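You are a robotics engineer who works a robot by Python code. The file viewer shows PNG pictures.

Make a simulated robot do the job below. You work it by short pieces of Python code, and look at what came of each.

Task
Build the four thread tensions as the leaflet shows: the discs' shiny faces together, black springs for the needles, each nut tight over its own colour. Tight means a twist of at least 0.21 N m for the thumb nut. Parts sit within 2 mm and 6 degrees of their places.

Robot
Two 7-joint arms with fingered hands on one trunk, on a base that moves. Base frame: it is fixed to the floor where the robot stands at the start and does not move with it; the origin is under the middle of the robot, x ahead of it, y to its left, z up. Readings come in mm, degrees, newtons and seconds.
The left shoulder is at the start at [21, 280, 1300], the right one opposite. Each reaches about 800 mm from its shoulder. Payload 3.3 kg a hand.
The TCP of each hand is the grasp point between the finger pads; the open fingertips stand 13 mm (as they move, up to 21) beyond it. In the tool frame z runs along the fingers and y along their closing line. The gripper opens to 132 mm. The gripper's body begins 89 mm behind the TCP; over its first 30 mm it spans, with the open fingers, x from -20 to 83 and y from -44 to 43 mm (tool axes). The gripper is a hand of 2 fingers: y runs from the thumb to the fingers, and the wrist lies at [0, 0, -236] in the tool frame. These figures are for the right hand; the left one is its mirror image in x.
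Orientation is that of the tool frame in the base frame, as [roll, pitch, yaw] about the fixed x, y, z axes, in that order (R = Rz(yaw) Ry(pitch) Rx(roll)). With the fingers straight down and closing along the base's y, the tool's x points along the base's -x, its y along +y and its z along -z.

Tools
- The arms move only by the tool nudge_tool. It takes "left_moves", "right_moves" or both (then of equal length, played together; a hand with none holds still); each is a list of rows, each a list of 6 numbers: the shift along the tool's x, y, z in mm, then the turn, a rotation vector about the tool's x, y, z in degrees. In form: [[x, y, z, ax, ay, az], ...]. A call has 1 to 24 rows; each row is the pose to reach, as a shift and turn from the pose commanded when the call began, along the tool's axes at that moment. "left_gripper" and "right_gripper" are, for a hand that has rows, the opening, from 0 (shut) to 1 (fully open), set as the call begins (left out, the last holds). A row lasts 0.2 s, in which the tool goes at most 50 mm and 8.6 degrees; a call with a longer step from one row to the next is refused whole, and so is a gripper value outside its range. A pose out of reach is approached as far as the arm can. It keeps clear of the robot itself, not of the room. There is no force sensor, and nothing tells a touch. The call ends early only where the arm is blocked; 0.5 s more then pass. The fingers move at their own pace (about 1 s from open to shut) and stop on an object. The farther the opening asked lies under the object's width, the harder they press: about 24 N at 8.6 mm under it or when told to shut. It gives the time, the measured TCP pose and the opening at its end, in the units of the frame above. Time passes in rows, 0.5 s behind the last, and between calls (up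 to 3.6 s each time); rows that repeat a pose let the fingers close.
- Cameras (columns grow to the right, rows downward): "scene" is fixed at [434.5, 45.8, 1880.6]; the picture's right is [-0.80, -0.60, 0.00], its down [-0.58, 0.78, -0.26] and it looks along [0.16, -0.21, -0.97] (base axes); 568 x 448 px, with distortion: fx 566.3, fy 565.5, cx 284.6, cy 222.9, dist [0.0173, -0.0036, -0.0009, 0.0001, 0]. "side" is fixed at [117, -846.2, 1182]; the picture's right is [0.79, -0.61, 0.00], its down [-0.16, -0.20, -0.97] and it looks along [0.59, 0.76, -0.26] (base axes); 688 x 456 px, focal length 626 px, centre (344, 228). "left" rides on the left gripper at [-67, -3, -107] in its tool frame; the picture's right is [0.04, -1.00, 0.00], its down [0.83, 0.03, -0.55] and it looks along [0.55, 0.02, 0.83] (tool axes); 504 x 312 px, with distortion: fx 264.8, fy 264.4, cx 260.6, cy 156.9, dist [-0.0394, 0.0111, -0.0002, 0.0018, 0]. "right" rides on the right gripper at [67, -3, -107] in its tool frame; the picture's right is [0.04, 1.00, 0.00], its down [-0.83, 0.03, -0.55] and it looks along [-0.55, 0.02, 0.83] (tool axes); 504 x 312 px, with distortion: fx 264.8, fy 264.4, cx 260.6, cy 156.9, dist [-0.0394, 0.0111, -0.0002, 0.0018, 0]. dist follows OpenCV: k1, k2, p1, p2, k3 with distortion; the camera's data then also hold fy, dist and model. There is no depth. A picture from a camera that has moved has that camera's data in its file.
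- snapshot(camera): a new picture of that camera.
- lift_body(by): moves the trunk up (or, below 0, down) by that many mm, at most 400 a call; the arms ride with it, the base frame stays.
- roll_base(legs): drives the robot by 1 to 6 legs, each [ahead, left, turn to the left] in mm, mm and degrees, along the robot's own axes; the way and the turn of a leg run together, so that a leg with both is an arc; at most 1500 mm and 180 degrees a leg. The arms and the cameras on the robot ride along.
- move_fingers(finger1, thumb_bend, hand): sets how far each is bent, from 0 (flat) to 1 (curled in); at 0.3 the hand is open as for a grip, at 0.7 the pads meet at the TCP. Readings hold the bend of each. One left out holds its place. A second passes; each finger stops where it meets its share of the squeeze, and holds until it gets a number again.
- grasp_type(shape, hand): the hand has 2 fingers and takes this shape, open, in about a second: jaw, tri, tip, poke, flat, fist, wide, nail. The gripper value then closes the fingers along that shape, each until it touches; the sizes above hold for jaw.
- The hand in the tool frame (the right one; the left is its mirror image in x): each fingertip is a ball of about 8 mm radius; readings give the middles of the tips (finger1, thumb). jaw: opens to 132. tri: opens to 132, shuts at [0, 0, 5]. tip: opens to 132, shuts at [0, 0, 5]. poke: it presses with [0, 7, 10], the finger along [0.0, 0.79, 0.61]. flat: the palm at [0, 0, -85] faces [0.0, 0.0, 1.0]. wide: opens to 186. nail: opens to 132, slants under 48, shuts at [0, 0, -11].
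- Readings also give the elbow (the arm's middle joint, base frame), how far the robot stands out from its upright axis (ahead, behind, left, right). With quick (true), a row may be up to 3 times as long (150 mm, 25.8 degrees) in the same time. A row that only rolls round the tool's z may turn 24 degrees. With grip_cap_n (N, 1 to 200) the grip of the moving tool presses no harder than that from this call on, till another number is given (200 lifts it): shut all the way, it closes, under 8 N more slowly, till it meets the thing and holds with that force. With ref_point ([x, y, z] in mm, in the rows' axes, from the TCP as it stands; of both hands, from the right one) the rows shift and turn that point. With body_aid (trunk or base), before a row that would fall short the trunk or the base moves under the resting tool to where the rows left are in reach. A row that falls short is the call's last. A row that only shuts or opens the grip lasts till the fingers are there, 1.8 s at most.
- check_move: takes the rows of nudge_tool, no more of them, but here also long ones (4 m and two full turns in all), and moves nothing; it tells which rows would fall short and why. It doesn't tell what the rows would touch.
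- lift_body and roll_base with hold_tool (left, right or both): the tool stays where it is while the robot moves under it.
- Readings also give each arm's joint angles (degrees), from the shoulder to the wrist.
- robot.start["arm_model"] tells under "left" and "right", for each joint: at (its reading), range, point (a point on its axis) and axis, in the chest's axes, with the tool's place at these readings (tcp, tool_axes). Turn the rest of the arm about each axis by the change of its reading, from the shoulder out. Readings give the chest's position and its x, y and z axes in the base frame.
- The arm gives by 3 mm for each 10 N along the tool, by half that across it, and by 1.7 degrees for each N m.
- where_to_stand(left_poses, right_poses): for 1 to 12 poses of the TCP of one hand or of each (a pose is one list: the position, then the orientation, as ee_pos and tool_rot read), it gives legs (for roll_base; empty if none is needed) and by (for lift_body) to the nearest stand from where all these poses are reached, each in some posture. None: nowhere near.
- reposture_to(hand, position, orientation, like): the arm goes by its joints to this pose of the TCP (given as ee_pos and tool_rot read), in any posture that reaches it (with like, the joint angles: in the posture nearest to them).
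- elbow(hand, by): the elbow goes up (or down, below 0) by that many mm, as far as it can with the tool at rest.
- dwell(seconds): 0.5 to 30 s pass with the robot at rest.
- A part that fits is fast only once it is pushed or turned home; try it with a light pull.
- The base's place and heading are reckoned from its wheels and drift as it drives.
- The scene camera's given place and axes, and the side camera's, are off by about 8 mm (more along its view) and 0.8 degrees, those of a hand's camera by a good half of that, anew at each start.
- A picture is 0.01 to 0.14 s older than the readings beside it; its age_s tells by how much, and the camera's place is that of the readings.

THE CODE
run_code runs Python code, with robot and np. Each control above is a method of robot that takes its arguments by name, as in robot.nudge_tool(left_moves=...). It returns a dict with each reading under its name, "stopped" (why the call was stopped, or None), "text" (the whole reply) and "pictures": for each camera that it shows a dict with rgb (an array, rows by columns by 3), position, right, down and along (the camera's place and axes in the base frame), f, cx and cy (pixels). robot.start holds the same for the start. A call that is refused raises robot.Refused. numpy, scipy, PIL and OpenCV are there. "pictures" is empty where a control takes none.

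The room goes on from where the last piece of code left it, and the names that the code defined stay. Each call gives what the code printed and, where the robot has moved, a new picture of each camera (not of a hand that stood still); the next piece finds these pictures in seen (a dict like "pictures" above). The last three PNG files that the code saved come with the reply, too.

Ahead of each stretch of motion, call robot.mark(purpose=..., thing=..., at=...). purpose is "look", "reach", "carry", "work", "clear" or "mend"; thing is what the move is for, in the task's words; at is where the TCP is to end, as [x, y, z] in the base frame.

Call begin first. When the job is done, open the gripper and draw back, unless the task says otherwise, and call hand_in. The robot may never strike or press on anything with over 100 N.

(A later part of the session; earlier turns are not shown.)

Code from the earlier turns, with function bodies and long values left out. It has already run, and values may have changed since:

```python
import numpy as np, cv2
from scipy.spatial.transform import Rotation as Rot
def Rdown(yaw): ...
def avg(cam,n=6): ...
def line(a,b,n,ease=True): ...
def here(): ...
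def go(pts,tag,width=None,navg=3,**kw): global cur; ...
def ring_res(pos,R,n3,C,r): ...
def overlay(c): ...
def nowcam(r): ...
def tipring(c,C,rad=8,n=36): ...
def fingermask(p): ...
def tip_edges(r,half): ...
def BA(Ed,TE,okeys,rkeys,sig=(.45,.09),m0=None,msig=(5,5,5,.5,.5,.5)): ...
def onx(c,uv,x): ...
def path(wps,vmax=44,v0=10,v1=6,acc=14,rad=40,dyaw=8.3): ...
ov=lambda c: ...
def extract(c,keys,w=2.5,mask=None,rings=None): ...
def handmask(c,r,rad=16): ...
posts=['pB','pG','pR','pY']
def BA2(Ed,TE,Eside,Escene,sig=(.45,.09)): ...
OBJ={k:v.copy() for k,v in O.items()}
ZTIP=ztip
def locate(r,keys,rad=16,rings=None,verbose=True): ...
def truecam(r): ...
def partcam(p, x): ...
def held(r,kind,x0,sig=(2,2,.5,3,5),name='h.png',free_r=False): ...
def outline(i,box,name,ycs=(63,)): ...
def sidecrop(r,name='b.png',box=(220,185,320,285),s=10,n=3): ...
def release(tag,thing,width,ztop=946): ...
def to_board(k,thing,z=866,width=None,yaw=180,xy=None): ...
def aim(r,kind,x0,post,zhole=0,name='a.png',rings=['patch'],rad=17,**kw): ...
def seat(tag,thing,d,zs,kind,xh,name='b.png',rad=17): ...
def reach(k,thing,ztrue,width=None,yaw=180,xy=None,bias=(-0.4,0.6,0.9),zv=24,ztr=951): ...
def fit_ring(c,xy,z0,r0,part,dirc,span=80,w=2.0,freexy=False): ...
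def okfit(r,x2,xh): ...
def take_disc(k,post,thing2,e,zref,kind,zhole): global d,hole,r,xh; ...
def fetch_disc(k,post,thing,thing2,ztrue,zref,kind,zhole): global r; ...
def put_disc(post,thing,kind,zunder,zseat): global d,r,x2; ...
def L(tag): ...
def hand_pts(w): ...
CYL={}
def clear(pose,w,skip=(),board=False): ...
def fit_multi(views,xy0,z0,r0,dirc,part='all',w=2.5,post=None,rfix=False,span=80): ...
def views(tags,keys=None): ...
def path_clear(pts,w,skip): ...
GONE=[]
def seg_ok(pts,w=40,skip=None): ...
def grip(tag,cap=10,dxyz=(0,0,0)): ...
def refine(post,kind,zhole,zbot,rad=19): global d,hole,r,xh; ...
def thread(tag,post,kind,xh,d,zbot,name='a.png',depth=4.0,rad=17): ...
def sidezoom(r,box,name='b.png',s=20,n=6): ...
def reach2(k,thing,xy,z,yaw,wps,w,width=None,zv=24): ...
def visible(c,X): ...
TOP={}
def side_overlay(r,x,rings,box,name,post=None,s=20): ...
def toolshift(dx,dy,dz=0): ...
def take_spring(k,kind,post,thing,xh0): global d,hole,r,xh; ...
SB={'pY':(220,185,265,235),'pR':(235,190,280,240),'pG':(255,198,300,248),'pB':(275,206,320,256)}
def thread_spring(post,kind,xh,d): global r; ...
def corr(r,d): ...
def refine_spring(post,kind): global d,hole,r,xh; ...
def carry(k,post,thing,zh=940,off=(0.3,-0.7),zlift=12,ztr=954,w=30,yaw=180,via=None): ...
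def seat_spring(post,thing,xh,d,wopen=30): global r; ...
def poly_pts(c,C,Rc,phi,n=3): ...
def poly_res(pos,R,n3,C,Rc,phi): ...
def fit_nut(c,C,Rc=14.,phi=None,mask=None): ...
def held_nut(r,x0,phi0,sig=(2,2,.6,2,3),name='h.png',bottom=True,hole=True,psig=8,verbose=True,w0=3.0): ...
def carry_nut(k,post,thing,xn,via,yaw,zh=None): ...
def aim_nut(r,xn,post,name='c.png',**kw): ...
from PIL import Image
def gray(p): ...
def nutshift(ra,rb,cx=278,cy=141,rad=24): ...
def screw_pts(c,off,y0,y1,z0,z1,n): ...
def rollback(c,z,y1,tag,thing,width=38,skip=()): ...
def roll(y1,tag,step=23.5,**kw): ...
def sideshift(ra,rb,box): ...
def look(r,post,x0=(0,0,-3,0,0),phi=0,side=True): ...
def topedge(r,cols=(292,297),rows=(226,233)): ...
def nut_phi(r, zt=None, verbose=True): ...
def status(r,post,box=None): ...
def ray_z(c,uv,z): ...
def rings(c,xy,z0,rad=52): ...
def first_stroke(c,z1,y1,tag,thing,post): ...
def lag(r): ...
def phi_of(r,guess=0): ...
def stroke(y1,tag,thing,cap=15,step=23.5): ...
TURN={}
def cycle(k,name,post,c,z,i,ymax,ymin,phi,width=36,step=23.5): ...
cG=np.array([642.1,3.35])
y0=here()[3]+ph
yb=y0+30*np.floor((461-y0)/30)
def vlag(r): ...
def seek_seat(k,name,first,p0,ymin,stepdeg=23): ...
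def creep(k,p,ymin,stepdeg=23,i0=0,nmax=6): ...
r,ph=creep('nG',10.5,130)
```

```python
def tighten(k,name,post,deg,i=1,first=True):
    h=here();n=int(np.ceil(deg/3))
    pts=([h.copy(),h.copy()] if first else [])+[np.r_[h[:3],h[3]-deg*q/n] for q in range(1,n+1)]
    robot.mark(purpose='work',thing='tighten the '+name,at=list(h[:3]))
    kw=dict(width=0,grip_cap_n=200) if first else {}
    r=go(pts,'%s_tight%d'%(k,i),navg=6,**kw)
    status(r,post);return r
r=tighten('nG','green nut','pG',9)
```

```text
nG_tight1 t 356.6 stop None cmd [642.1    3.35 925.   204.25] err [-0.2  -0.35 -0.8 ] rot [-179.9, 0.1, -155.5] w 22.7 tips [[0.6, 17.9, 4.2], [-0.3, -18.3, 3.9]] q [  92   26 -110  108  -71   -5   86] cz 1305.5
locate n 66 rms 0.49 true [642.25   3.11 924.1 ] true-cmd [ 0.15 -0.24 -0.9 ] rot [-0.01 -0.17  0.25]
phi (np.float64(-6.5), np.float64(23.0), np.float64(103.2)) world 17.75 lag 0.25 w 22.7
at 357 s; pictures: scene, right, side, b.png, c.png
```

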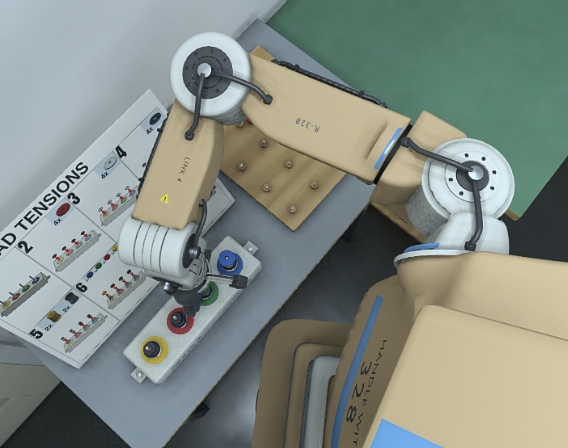

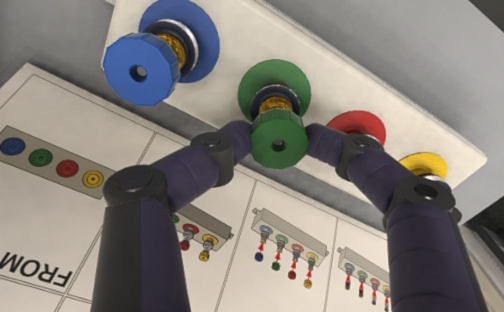

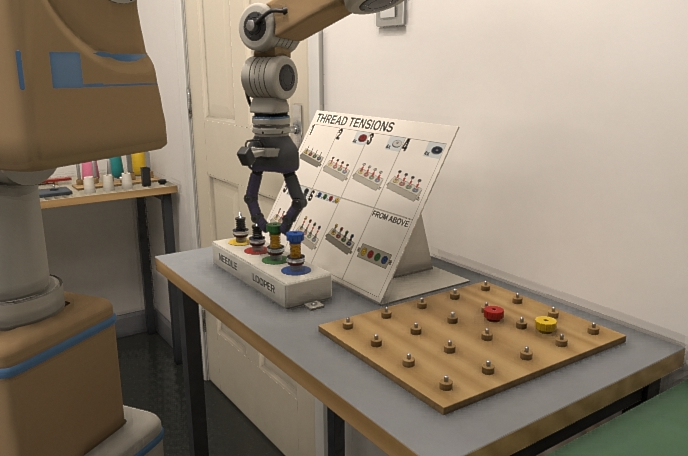

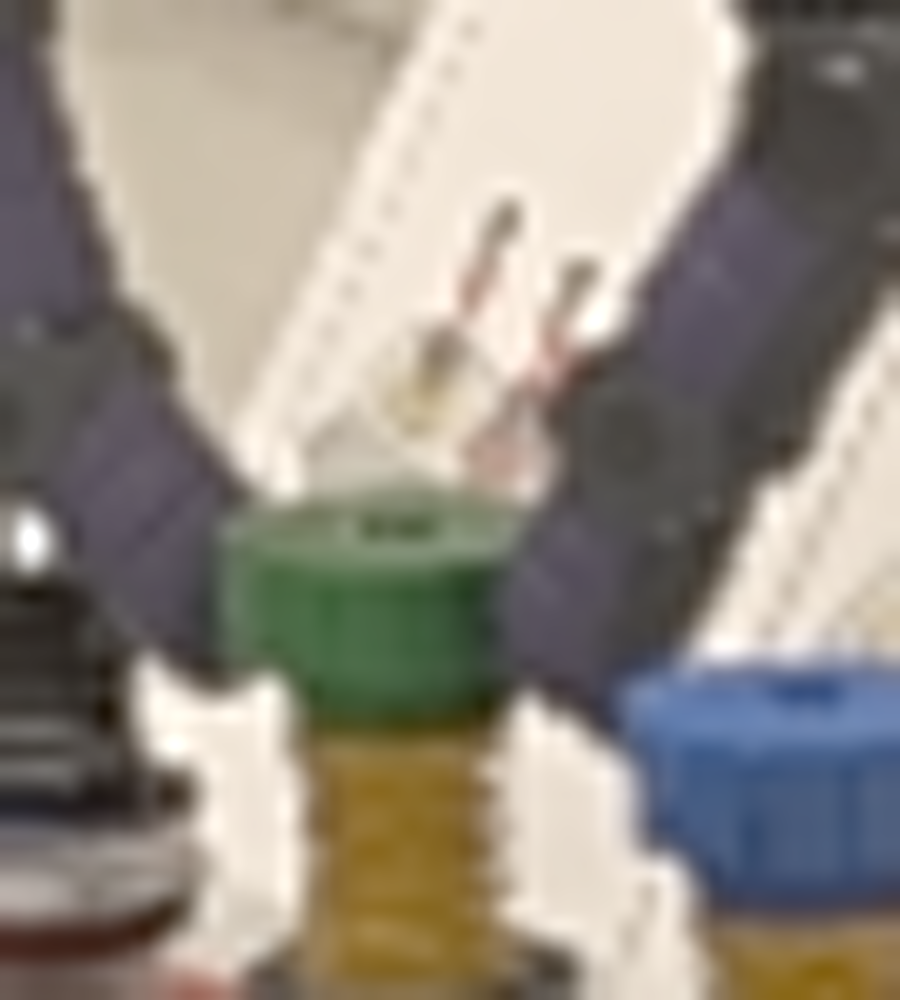

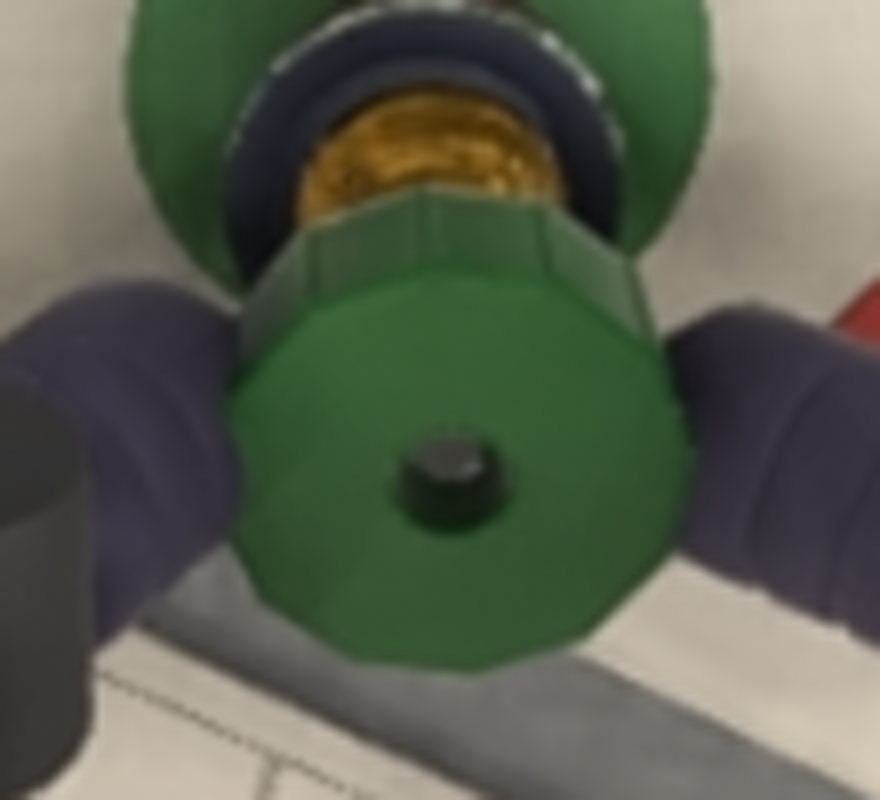

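```python
for i in range(2,6):
    r=tighten('nG','green nut','pG',8,i,first=False)
    m_=(lag(r)+vlag(r))/2;print('== mean lag',m_)
    if m_>0.62: break
```

```text
nG_tight2 t 357.5 stop None cmd [642.1    3.35 925.   196.25] err [-0.3  -0.45 -0.8 ] rot [179.9, -0.3, -163.0] w 22.7 tips [[0.6, 17.9, 4.2], [-0.3, -18.3, 3.9]] q [  91   26 -110  108  -71   -5   94] cz 1305.5
locate n 75 rms 0.51 true [642.11   2.92 924.12] true-cmd [ 0.01 -0.43 -0.88] rot [0.07 0.18 0.72]
phi (np.float64(-4.75), np.float64(143.4), np.float64(209.0)) world 11.5 lag 0.75 w 22.7
== mean lag 0.735
at 358 s; pictures: scene, right, side, b.png, c.png
```

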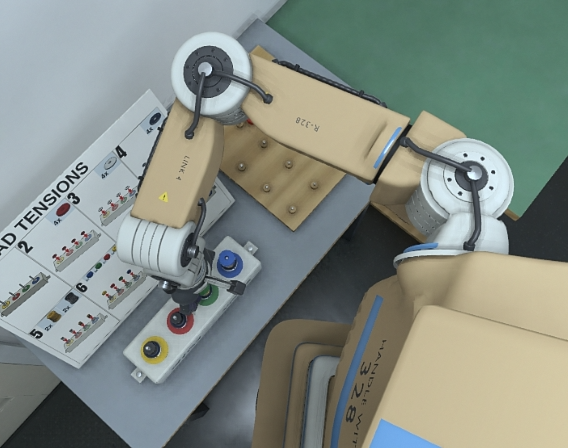

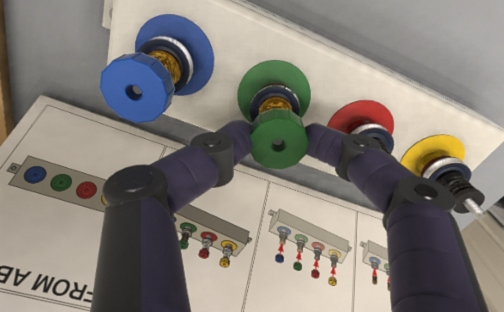

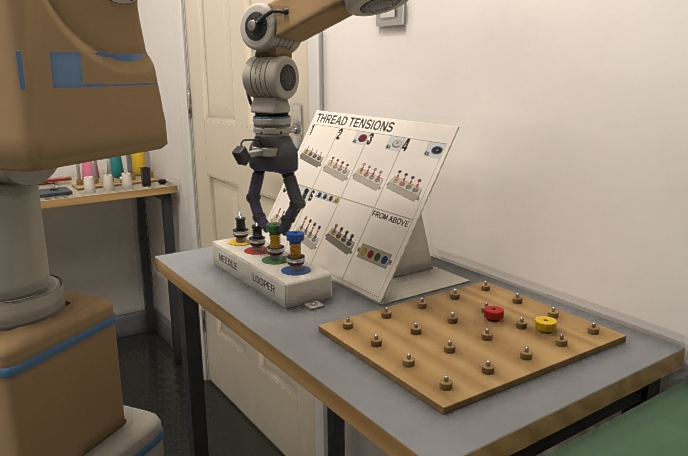

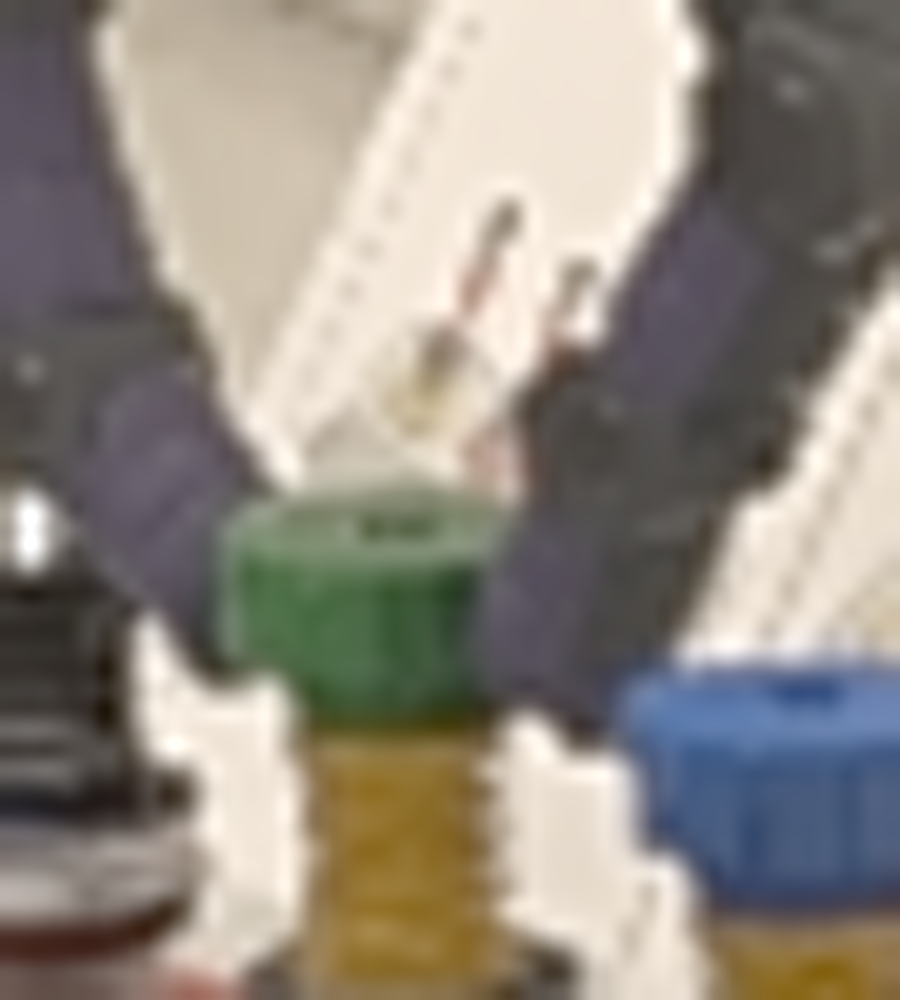

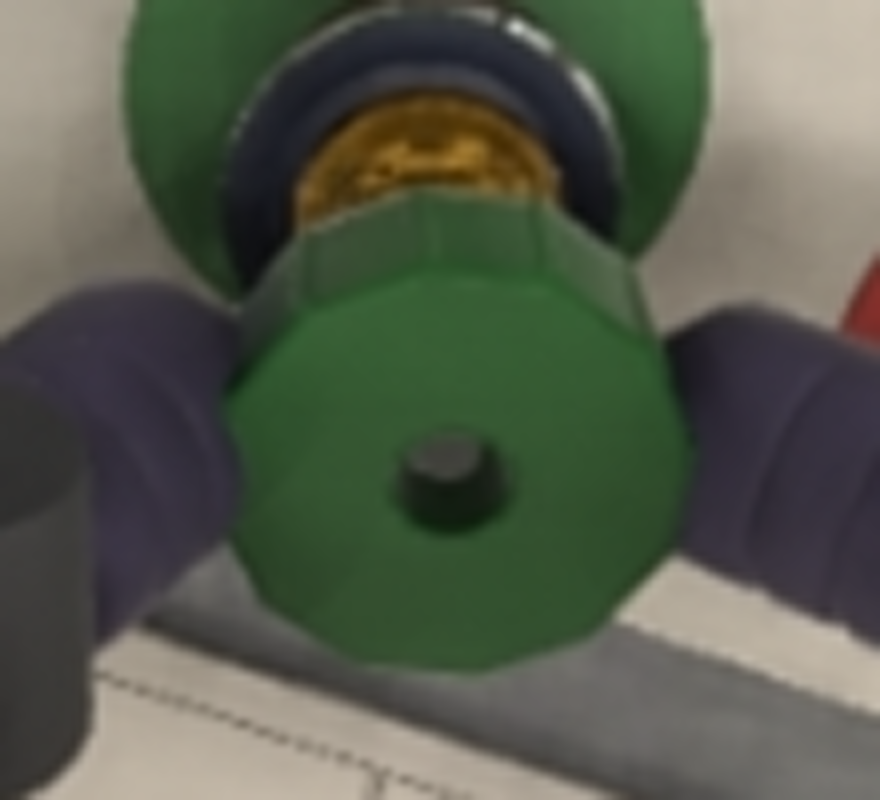

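```python
CYL['pG']=(OBJ['pG'],14.5,927.6)
r=release('rel_nG','green nut',37,ztop=951)
print('free lag',lag(r),vlag(r))
GONE.append('nR')
x,y=TOP['nR'][:2]+[0.7,0.3]
r=reach2('nR','red nut',(x,y),845.6,281,[[644,-40,962,208],[665,-135,958,232],[750,-285,925,268],[x-5,y+4,893,281]],39,width=39)
xr=held_nut(r,[0,0,0.8,0,0],0,sig=(2,2,.4,.3,.3),name='c.png',w0=4)
print(nut_phi(r,0.8))
```

```text
rel_nG t 359.6 stop None cmd [642.1    3.35 951.   196.25] err [-0.3   0.95  0.  ] rot [179.9, -0.2, -163.7] w 38.3 tips [[0.3, 26.5, 4.7], [0.1, -27.0, 4.0]] q [  98   26 -112  112  -70    0   98] cz 1301.0
free lag 0.05 0.03
clearance (8.4, 'peg5', (np.float64(792.0), np.float64(-330.0), np.float64(846.0), np.float64(281.0)))
at_nR t 363.7 stop None cmd [ 792.44 -330.24  845.6   281.  ] err [0.36 0.24 0.6 ] rot [179.9, -0.1, -79.0] w 40.0 tips [[-0.1, 26.3, 5.2], [0.2, -27.6, 4.1]] q [  85   70 -123   77  -52    6  -61] cz 1298.7
nut in hand [-0.19  0.82  0.46  0.01  0.88  1.64] rms 1.23 [-0.15, 0.32, 0.47]
(np.float64(2.5), np.float64(13.4), np.float64(107.6))
at 364 s; pictures: scene, right, side, c.png
```

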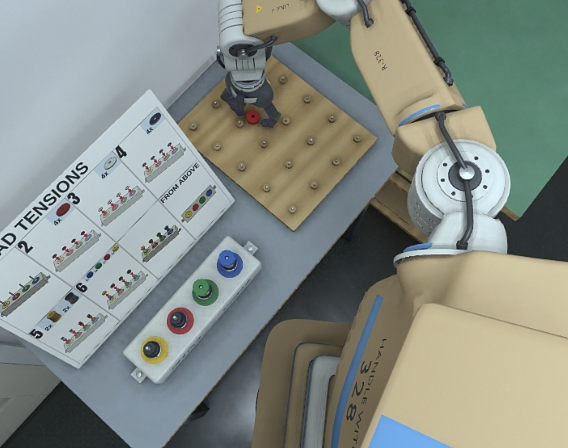

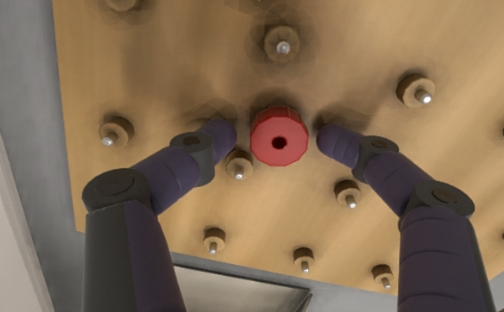

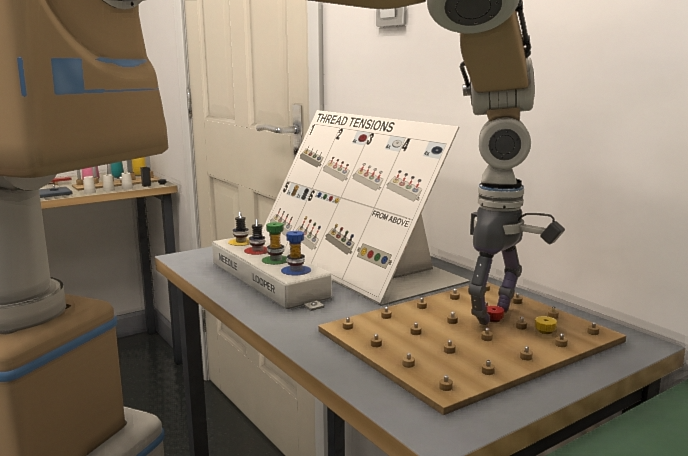

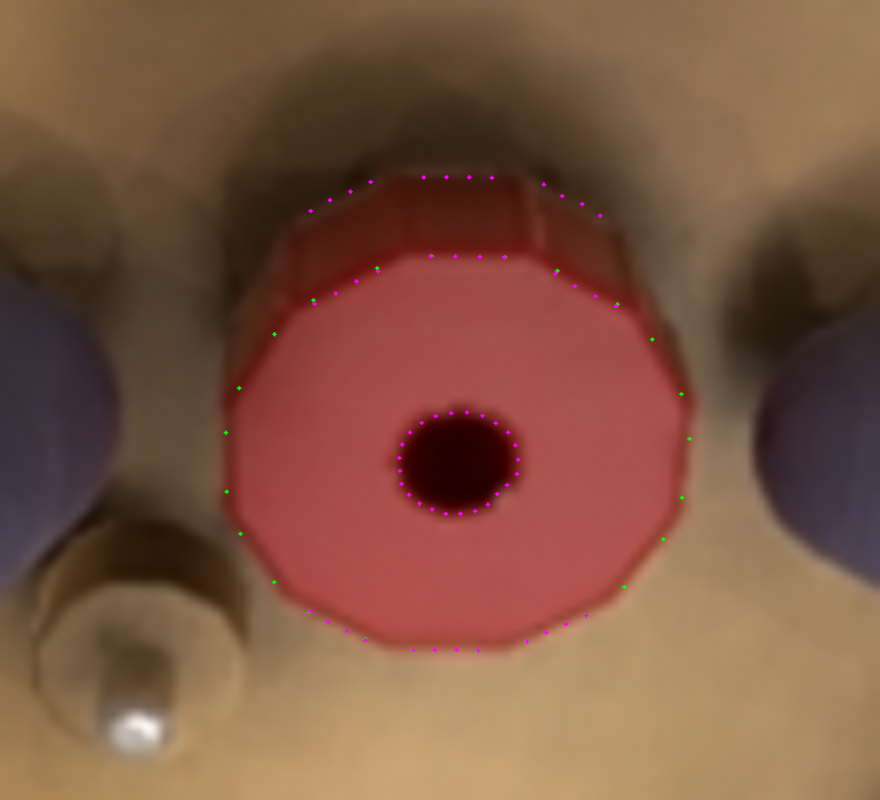

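```python
h=here();h[:3]+=toolshift(-0.2,0.5,0);h[3]+=1
robot.mark(purpose='reach',thing='red nut',at=list(h[:3]))
r=go([h,h,h],'grip_nR',width=0,grip_cap_n=15,navg=4)
xr=held_nut(r,[0,0.3,-1.7,0,0],0,sig=(1.5,1.5,.3,1,1.5),name='h.png')
print(nut_phi(r,-2))
assert 19<r['right_width']<27 and np.hypot(xr[0],xr[1])<1.5 and abs(xr[3])<4 and abs(xr[4])<5
r=carry_nut('nR','pR','red nut',xr,[[770,-305,905,302],[705,-210,950,345],[650,-70,972,400],[645,45,964,444]],453)
xr1,d=aim_nut(r,xr,'pR')
side_overlay(r,np.r_[xr[:3],0,0,0],[(0,14),(-11,14),(-16,9)],SB['pR'],'b.png','pR')
print(nutshift(L('grip_nR'),r))
```

```text
grip_nR t 364.8 stop None cmd [ 791.92 -330.14  845.6   282.  ] err [ 0.78  0.94 -0.4 ] rot [180.0, 0.0, -78.0] w 25.4 tips [[-0.1, 21.2, 4.2], [-0.1, -21.3, 5.0]] q [  85   70 -123   77  -52    6  -62] cz 1298.7
nut in hand [ 1.55  0.38 -1.32 -0.11  2.76  1.59] rms 1.06 [-0.11, -0.07, 0.37]
(np.float64(-7.75), np.float64(67.7), np.float64(86.8))
Traceback (most recent call last):
  File "code124", line 6, in <module>
    assert 19<r['right_width']<27 and np.hypot(xr[0],xr[1])<1.5 and abs(xr[3])<4 and abs(xr[4])<5
           ^^^^^^^^^^^^^^^^^^^^^^^^^^^^^^^^^^^^^^^^^^^^^^^^^^^^^^^^^^^^^^^^^^^^^^^^^^^^^^^^^^^^^^
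AssertionError
at 365 s; pictures: scene, right, side, h.png
```

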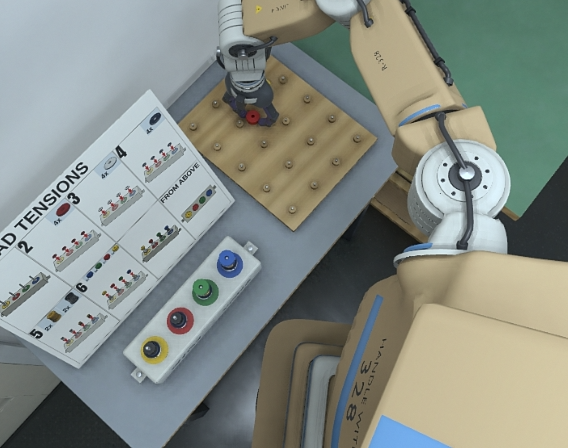

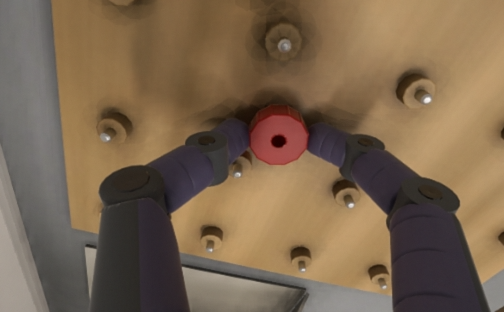

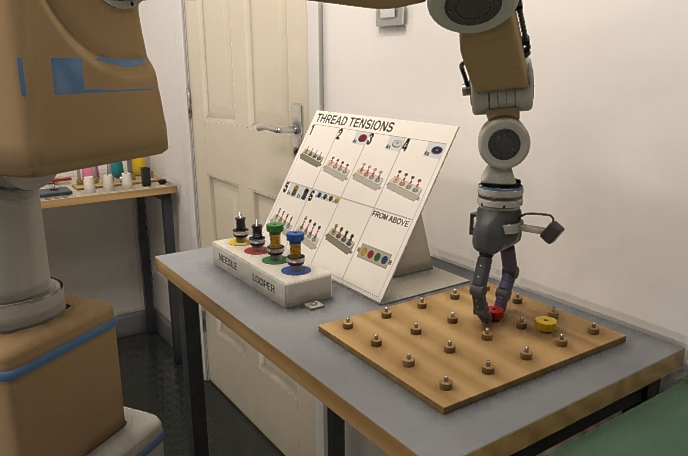

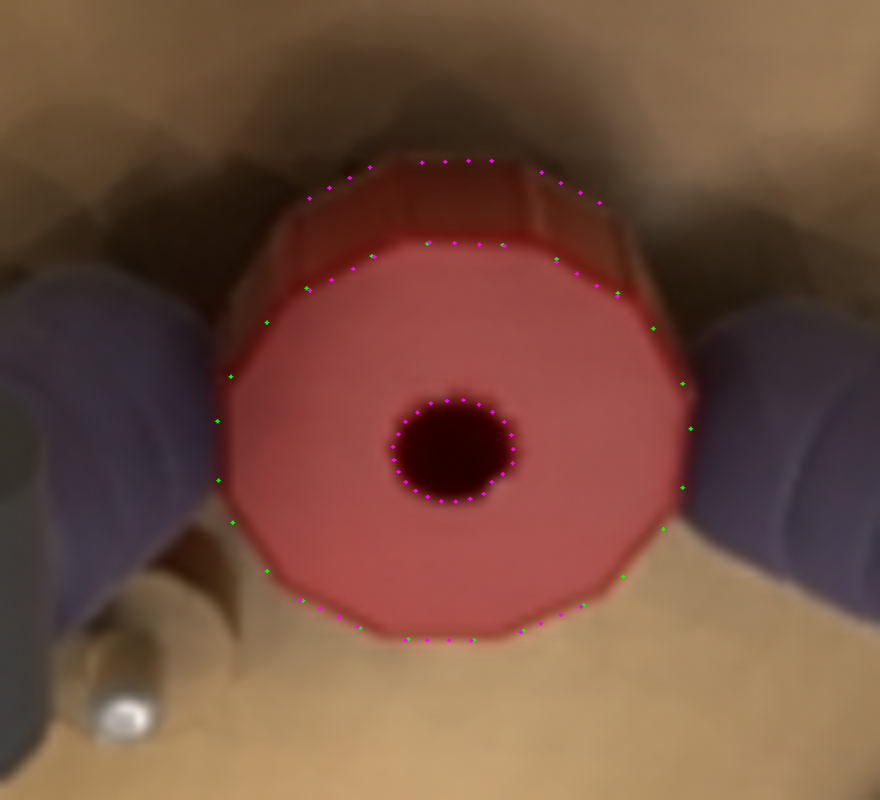

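```python
s=robot.snapshot(camera='right');print(s['text'])
print(L('grip_nR')['text'])
r={'pictures':{'right':avg('right',5)},'cmd':here()}
xr=held_nut(r,[0,0.3,0.5,0,0],0,sig=(1.5,1.5,.5,1,1.5),name='h.png')
for tg in ('grip_nB','grip_nG','nB_g2'): print(tg,L(tg)['right_bend'],L(tg)['right_width'],L(tg)['right_fingertips'])
```

```text
taken
time_s: 364.8
left_ee_pos: [404.8, 383.6, 1128.3]
left_tool_rot: [179.9, 0.0, -150.2]
left_width: 132.1
left_shape: jaw
left_bend: [0.3, 0.3]
left_fingertips: [[0.2, 73.2, 5.9], [-0.9, -75.0, 5.2]]
left_joint angles: [135.8, 34.0, -118.6, 122.4, -69.3, 30.4, -95.4]
left_elbow: [215.1, 477.2, 1474.8]
right_ee_pos: [792.7, -329.2, 845.2]
right_tool_rot: [180.0, 0.0, -78.0]
right_width: 25.4
right_shape: jaw
right_bend: [0.62, 0.62]
right_fingertips: [[-0.1, 21.2, 4.2], [-0.1, -21.3, 5.0]]
right_joint angles: [84.6, 69.6, -122.7, 77.2, -52.2, 5.8, -61.9]
right_elbow: [639.7, -392.4, 1271.1]
right joints allow a turn about the tool's z of: [240.0, -110.0]
trunk travel left (down, up): [-582.0, 179.0]
robot x, y, heading: [242.6, 7.3, 29.8]
stands out: [418.0, 287.0, 491.0, 656.0]
chest position: [249.0, 8.5, 1298.7]
chest axes: [[0.8678, 0.4969, -0.0098], [-0.4969, 0.8678, 0.0012], [0.0091, 0.0038, 1.0]]
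nut in hand [ 1.09  0.45 -0.45 -0.17  2.09  1.45] rms 1.06 [-0.08, 0.13, 0.4]
grip_nB [0.63, 0.63] 22.7 [[0.1, 20.1, 5.4], [-0.4, -19.6, 5.3]]
grip_nG [0.64, 0.64] 20.6 [[0.0, 17.9, 4.4], [-0.3, -18.8, 4.7]]
nB_g2 [0.64, 0.62] 24.5 [[0.2, 18.7, 5.3], [0.2, -20.1, 4.4]]
at 365 s; pictures: h.png
```

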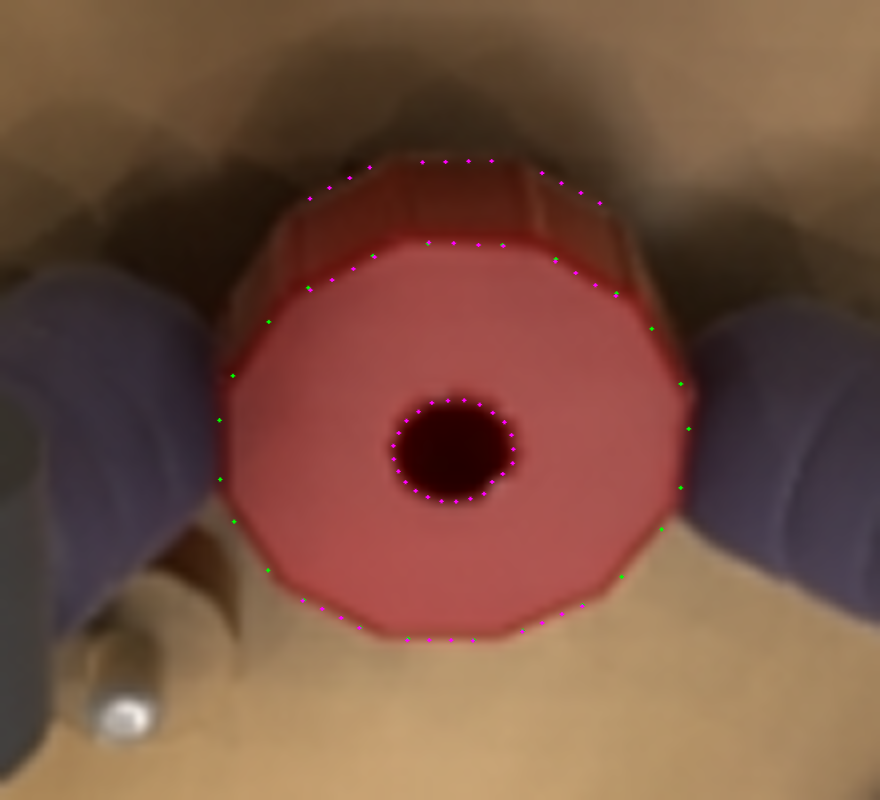

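```python
h=here();t=h.copy();t[2]+=6
robot.mark(purpose='carry',thing='red nut',at=list(t[:3]))
r=go(line(h,t,3),'lift_nR',width=0,grip_cap_n=15,navg=5)
xr=held_nut(r,[0,0.3,-1,0,0],0,sig=(1.5,1.5,.5,1,1.5),name='h.png')
print(nutshift(L('grip_nR'),r));sidezoom(r,(465,285,520,335),'b.png',16,6)
```

```text
lift_nR t 365.7 stop None cmd [ 791.92 -330.14  851.6   282.  ] err [ 0.48  0.14 -0.2 ] rot [180.0, 0.0, -78.0] w 25.8 tips [[0.0, 18.9, 4.7], [0.0, -20.4, 3.7]] q [  86   71 -122   78  -54    5  -62] cz 1298.7
nut in hand [ 2.29 -0.17 -1.85 -0.33  3.59  1.56] rms 1.11 [-0.05, 0.13, 0.41]
[-0.9  -0.88  1.63  0.02  1.02]
at 366 s; pictures: scene, right, side, h.png, b.png
```

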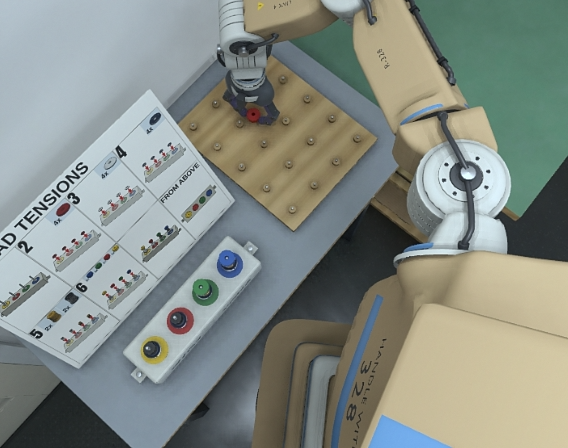

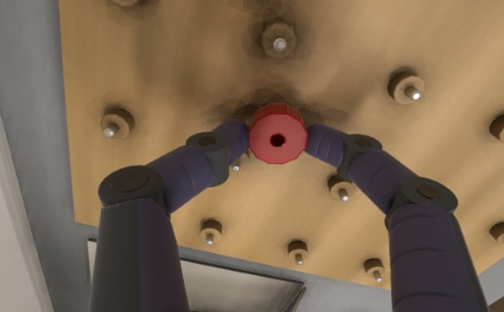

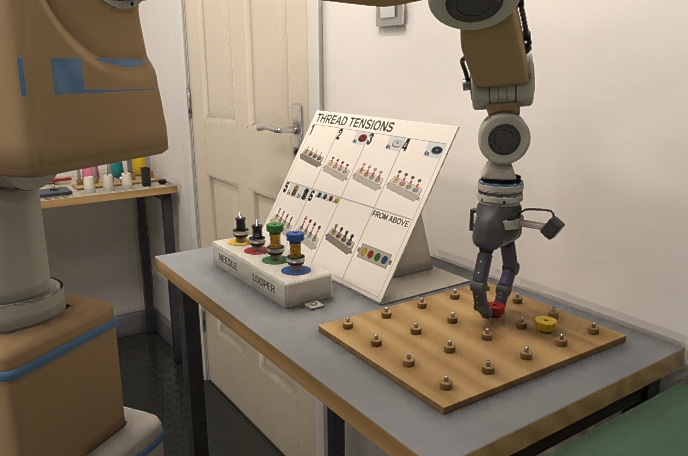

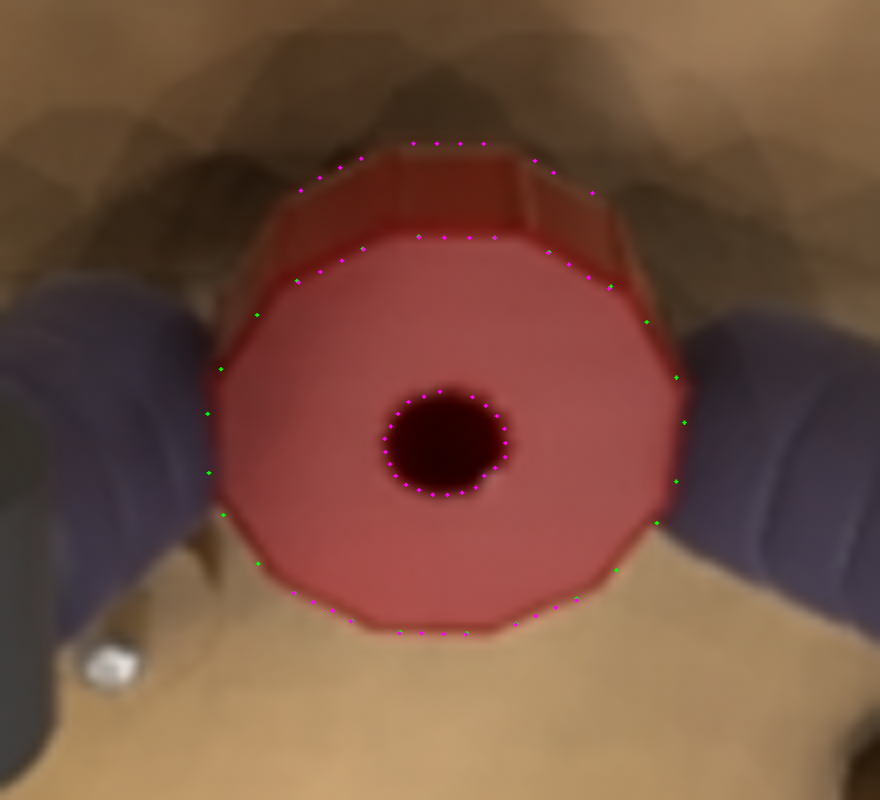

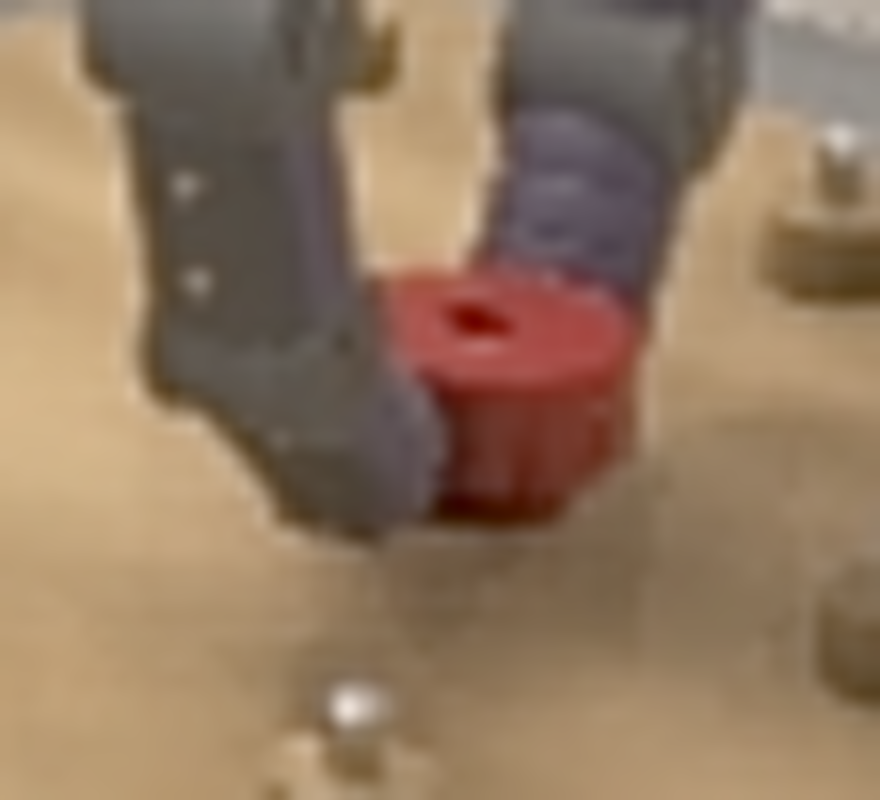

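```python
r0=r
s=robot.dwell(seconds=1.0);print(s['right_width'],s['right_fingertips'],s['right_bend'])
r={'pictures':{'right':avg('right',6)},'cmd':here()}
print(nutshift(r0,r))
xr=held_nut(r,[2,0,-1.8,0,0],0,sig=(1.5,1.5,.5,1,1.5),name='h.png')
Image.fromarray(r['pictures']['right']['rgb'][60:220,170:390]).resize((1100,800),Image.LANCZOS).save('a.png')
Image.fromarray(L('grip_nG')['pictures']['right']['rgb'][60:220,170:390]).resize((1100,800),Image.LANCZOS).save('b.png')
```

```text
25.8 [[0.0, 18.9, 4.7], [0.0, -20.4, 3.7]] [0.64, 0.62]
[0.   0.   0.01 0.01 0.97]
nut in hand [ 2.38 -0.18 -2.   -0.29  3.68  1.57] rms 1.13 [-0.07, 0.08, 0.43]
at 367 s; pictures: scene, side, h.png, a.png, b.png
```

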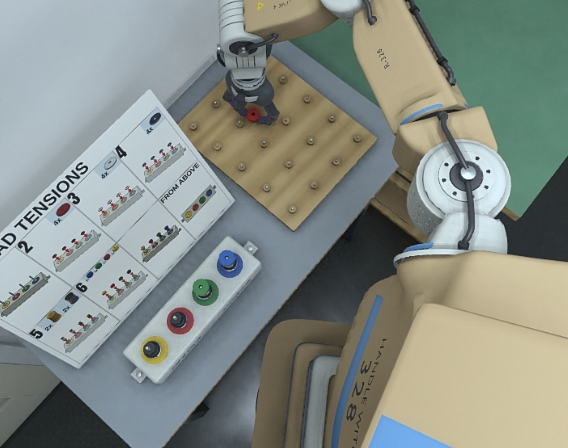

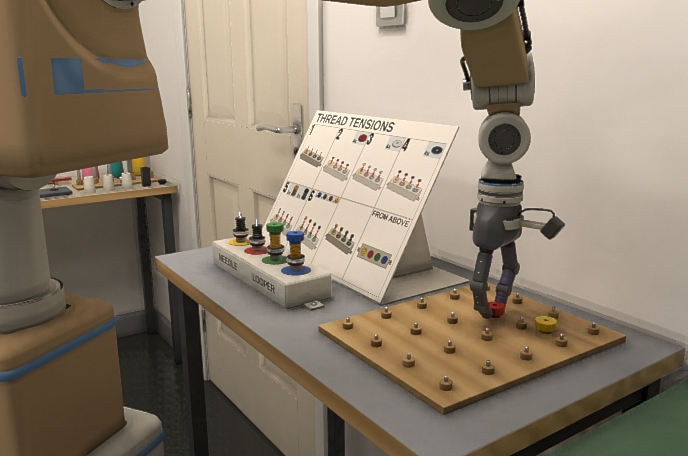

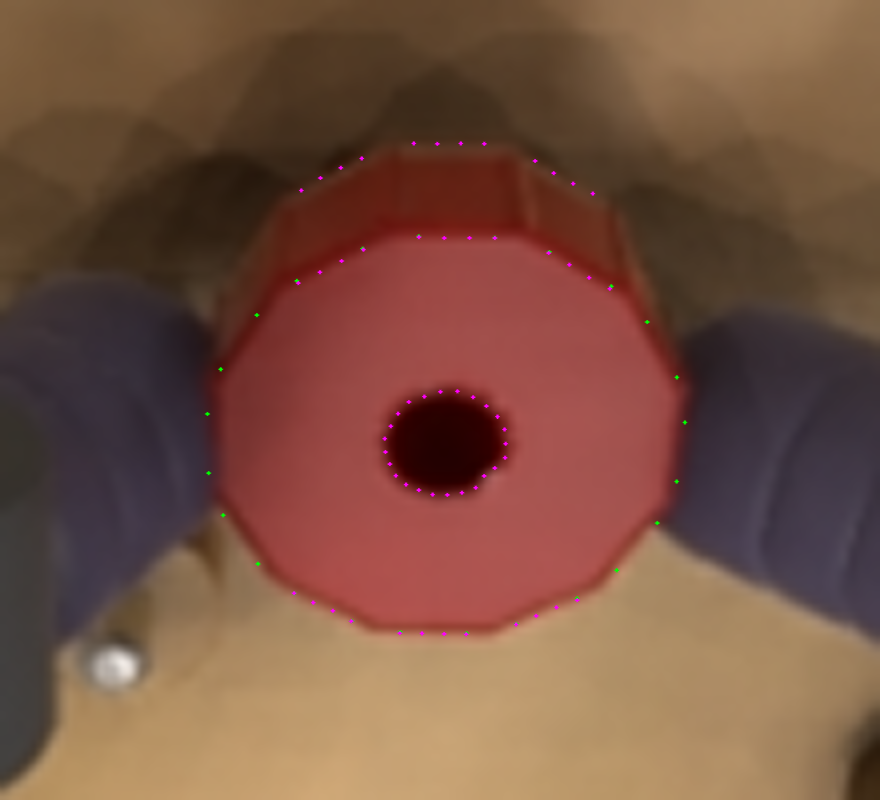

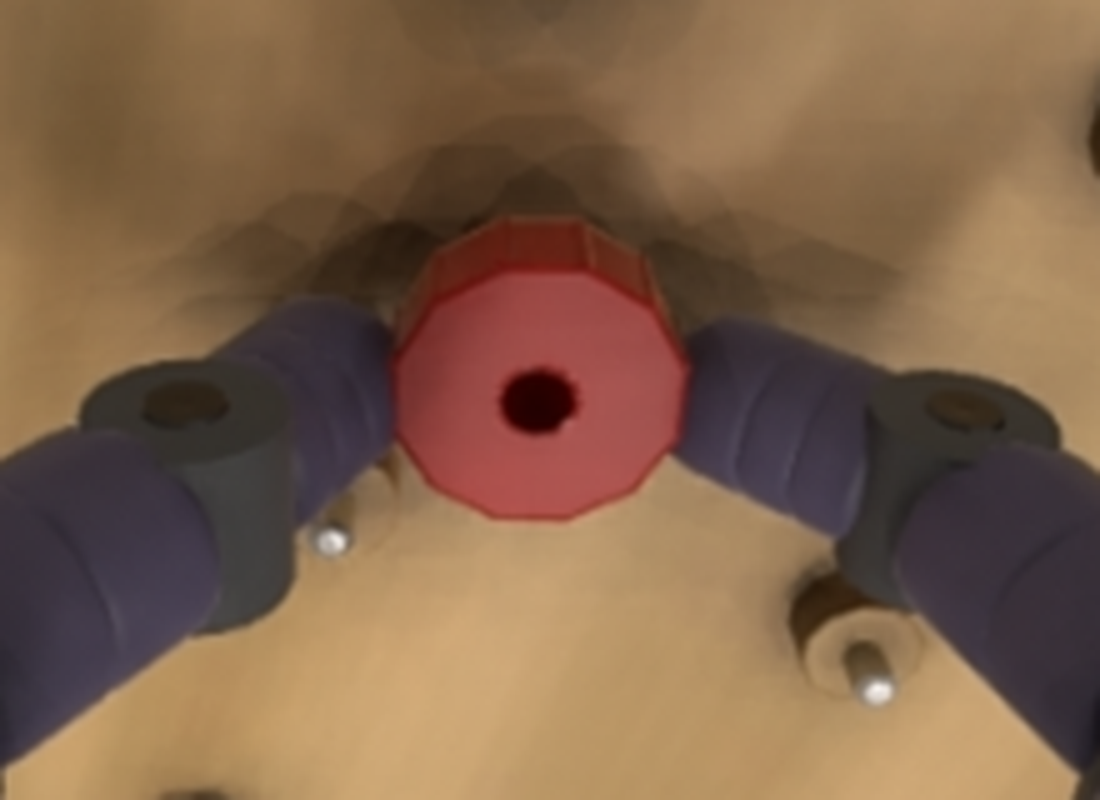

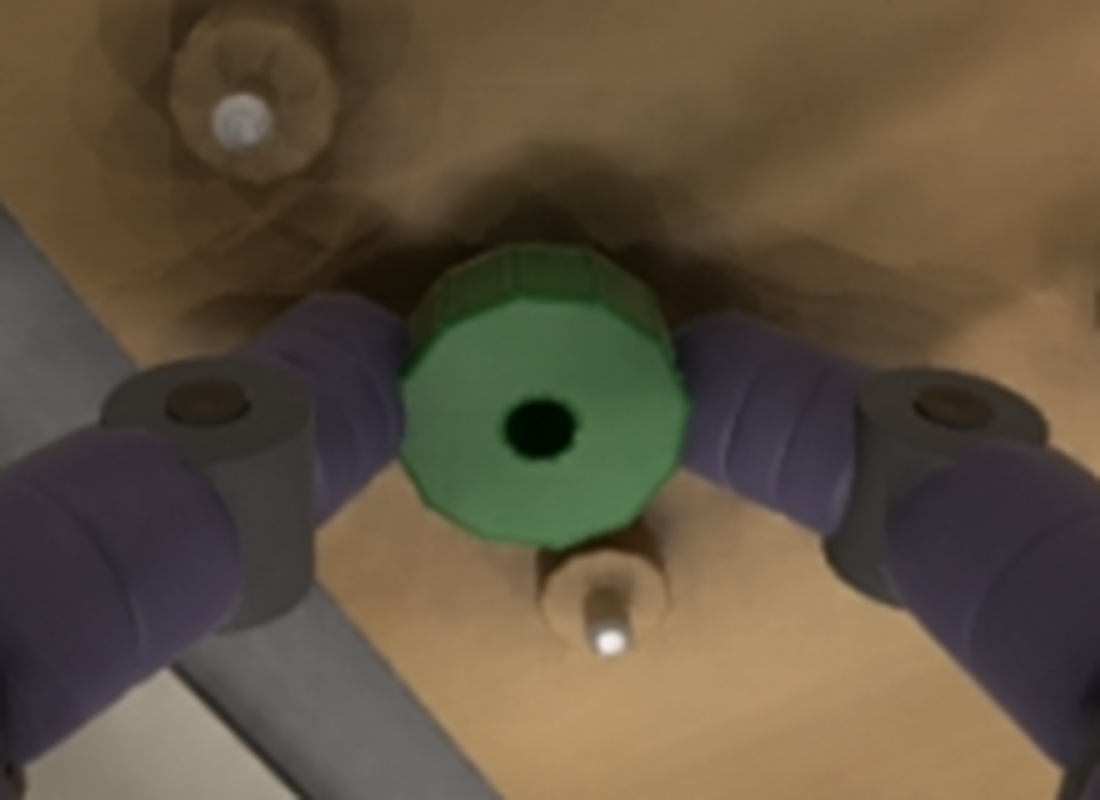

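```python
xr=np.array([1.7,-0.15,-0.3,0,0,1.5])
h=here();yaw=453;zh=ZTIP+16+xr[2]+4.5
x,y=OBJ['pR']-(Rdown(yaw)@np.r_[xr[:2],0])[:2]+[0.6,0.2]
pts=path([[h[0]-1,h[1]+1,h[2]+25,h[3]+5],[770,-305,912,305],[705,-210,952,347],[650,-70,974,402],[645,45,966,445],[x,y,zh,yaw]],v0=14,v1=10,dyaw=8.5)
print(len(pts));seg_ok(pts,28,['pR'])
robot.mark(purpose='carry',thing='red nut',at=[x,y,zh])
r=go(pts,'hov_pR_nR',navg=6)
xr1,d=aim_nut(r,np.array([2.3,-0.15,-1.8,0,1,1.5]),'pR')
side_overlay(r,np.r_[xr1[:3],0,0,0],[(0,14),(-11,14),(-16,9)],SB['pR'],'b.png','pR')
print(nutshift(L('lift_nR'),r))
```

```text
23
clearance (9.6, 'peg5', (np.float64(792.0), np.float64(-330.0), np.float64(856.0), np.float64(283.0)))
hov_pR_nR t 372.4 stop None cmd [646.16  67.47 942.77 453.  ] err [ 2.14 -0.17 -1.37] rot [179.9, -0.1, 92.7] w 25.1 tips [[0.0, 18.9, 4.7], [0.0, -20.4, 3.7]] q [  99   13 -116   97  -65    5 -160] cz 1299.2
locate n 55 rms 0.81 true [646.7   67.05 942.96] true-cmd [ 0.54 -0.42  0.19] rot [ 0.07 -0.1  -0.32]
nut in hand [ 3.09  0.06 -1.78  1.3   0.46 -2.53] rms 0.91 [-0.08, -0.05, 0.07]
nut top [646.62  70.14 944.74] bottom [646.28  70.27 928.74] correction [-0.95 -1.31]
[ 0.17 -0.84 -0.57 -0.98  1.12]
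at 372 s; pictures: scene, right, side, c.png, b.png
```

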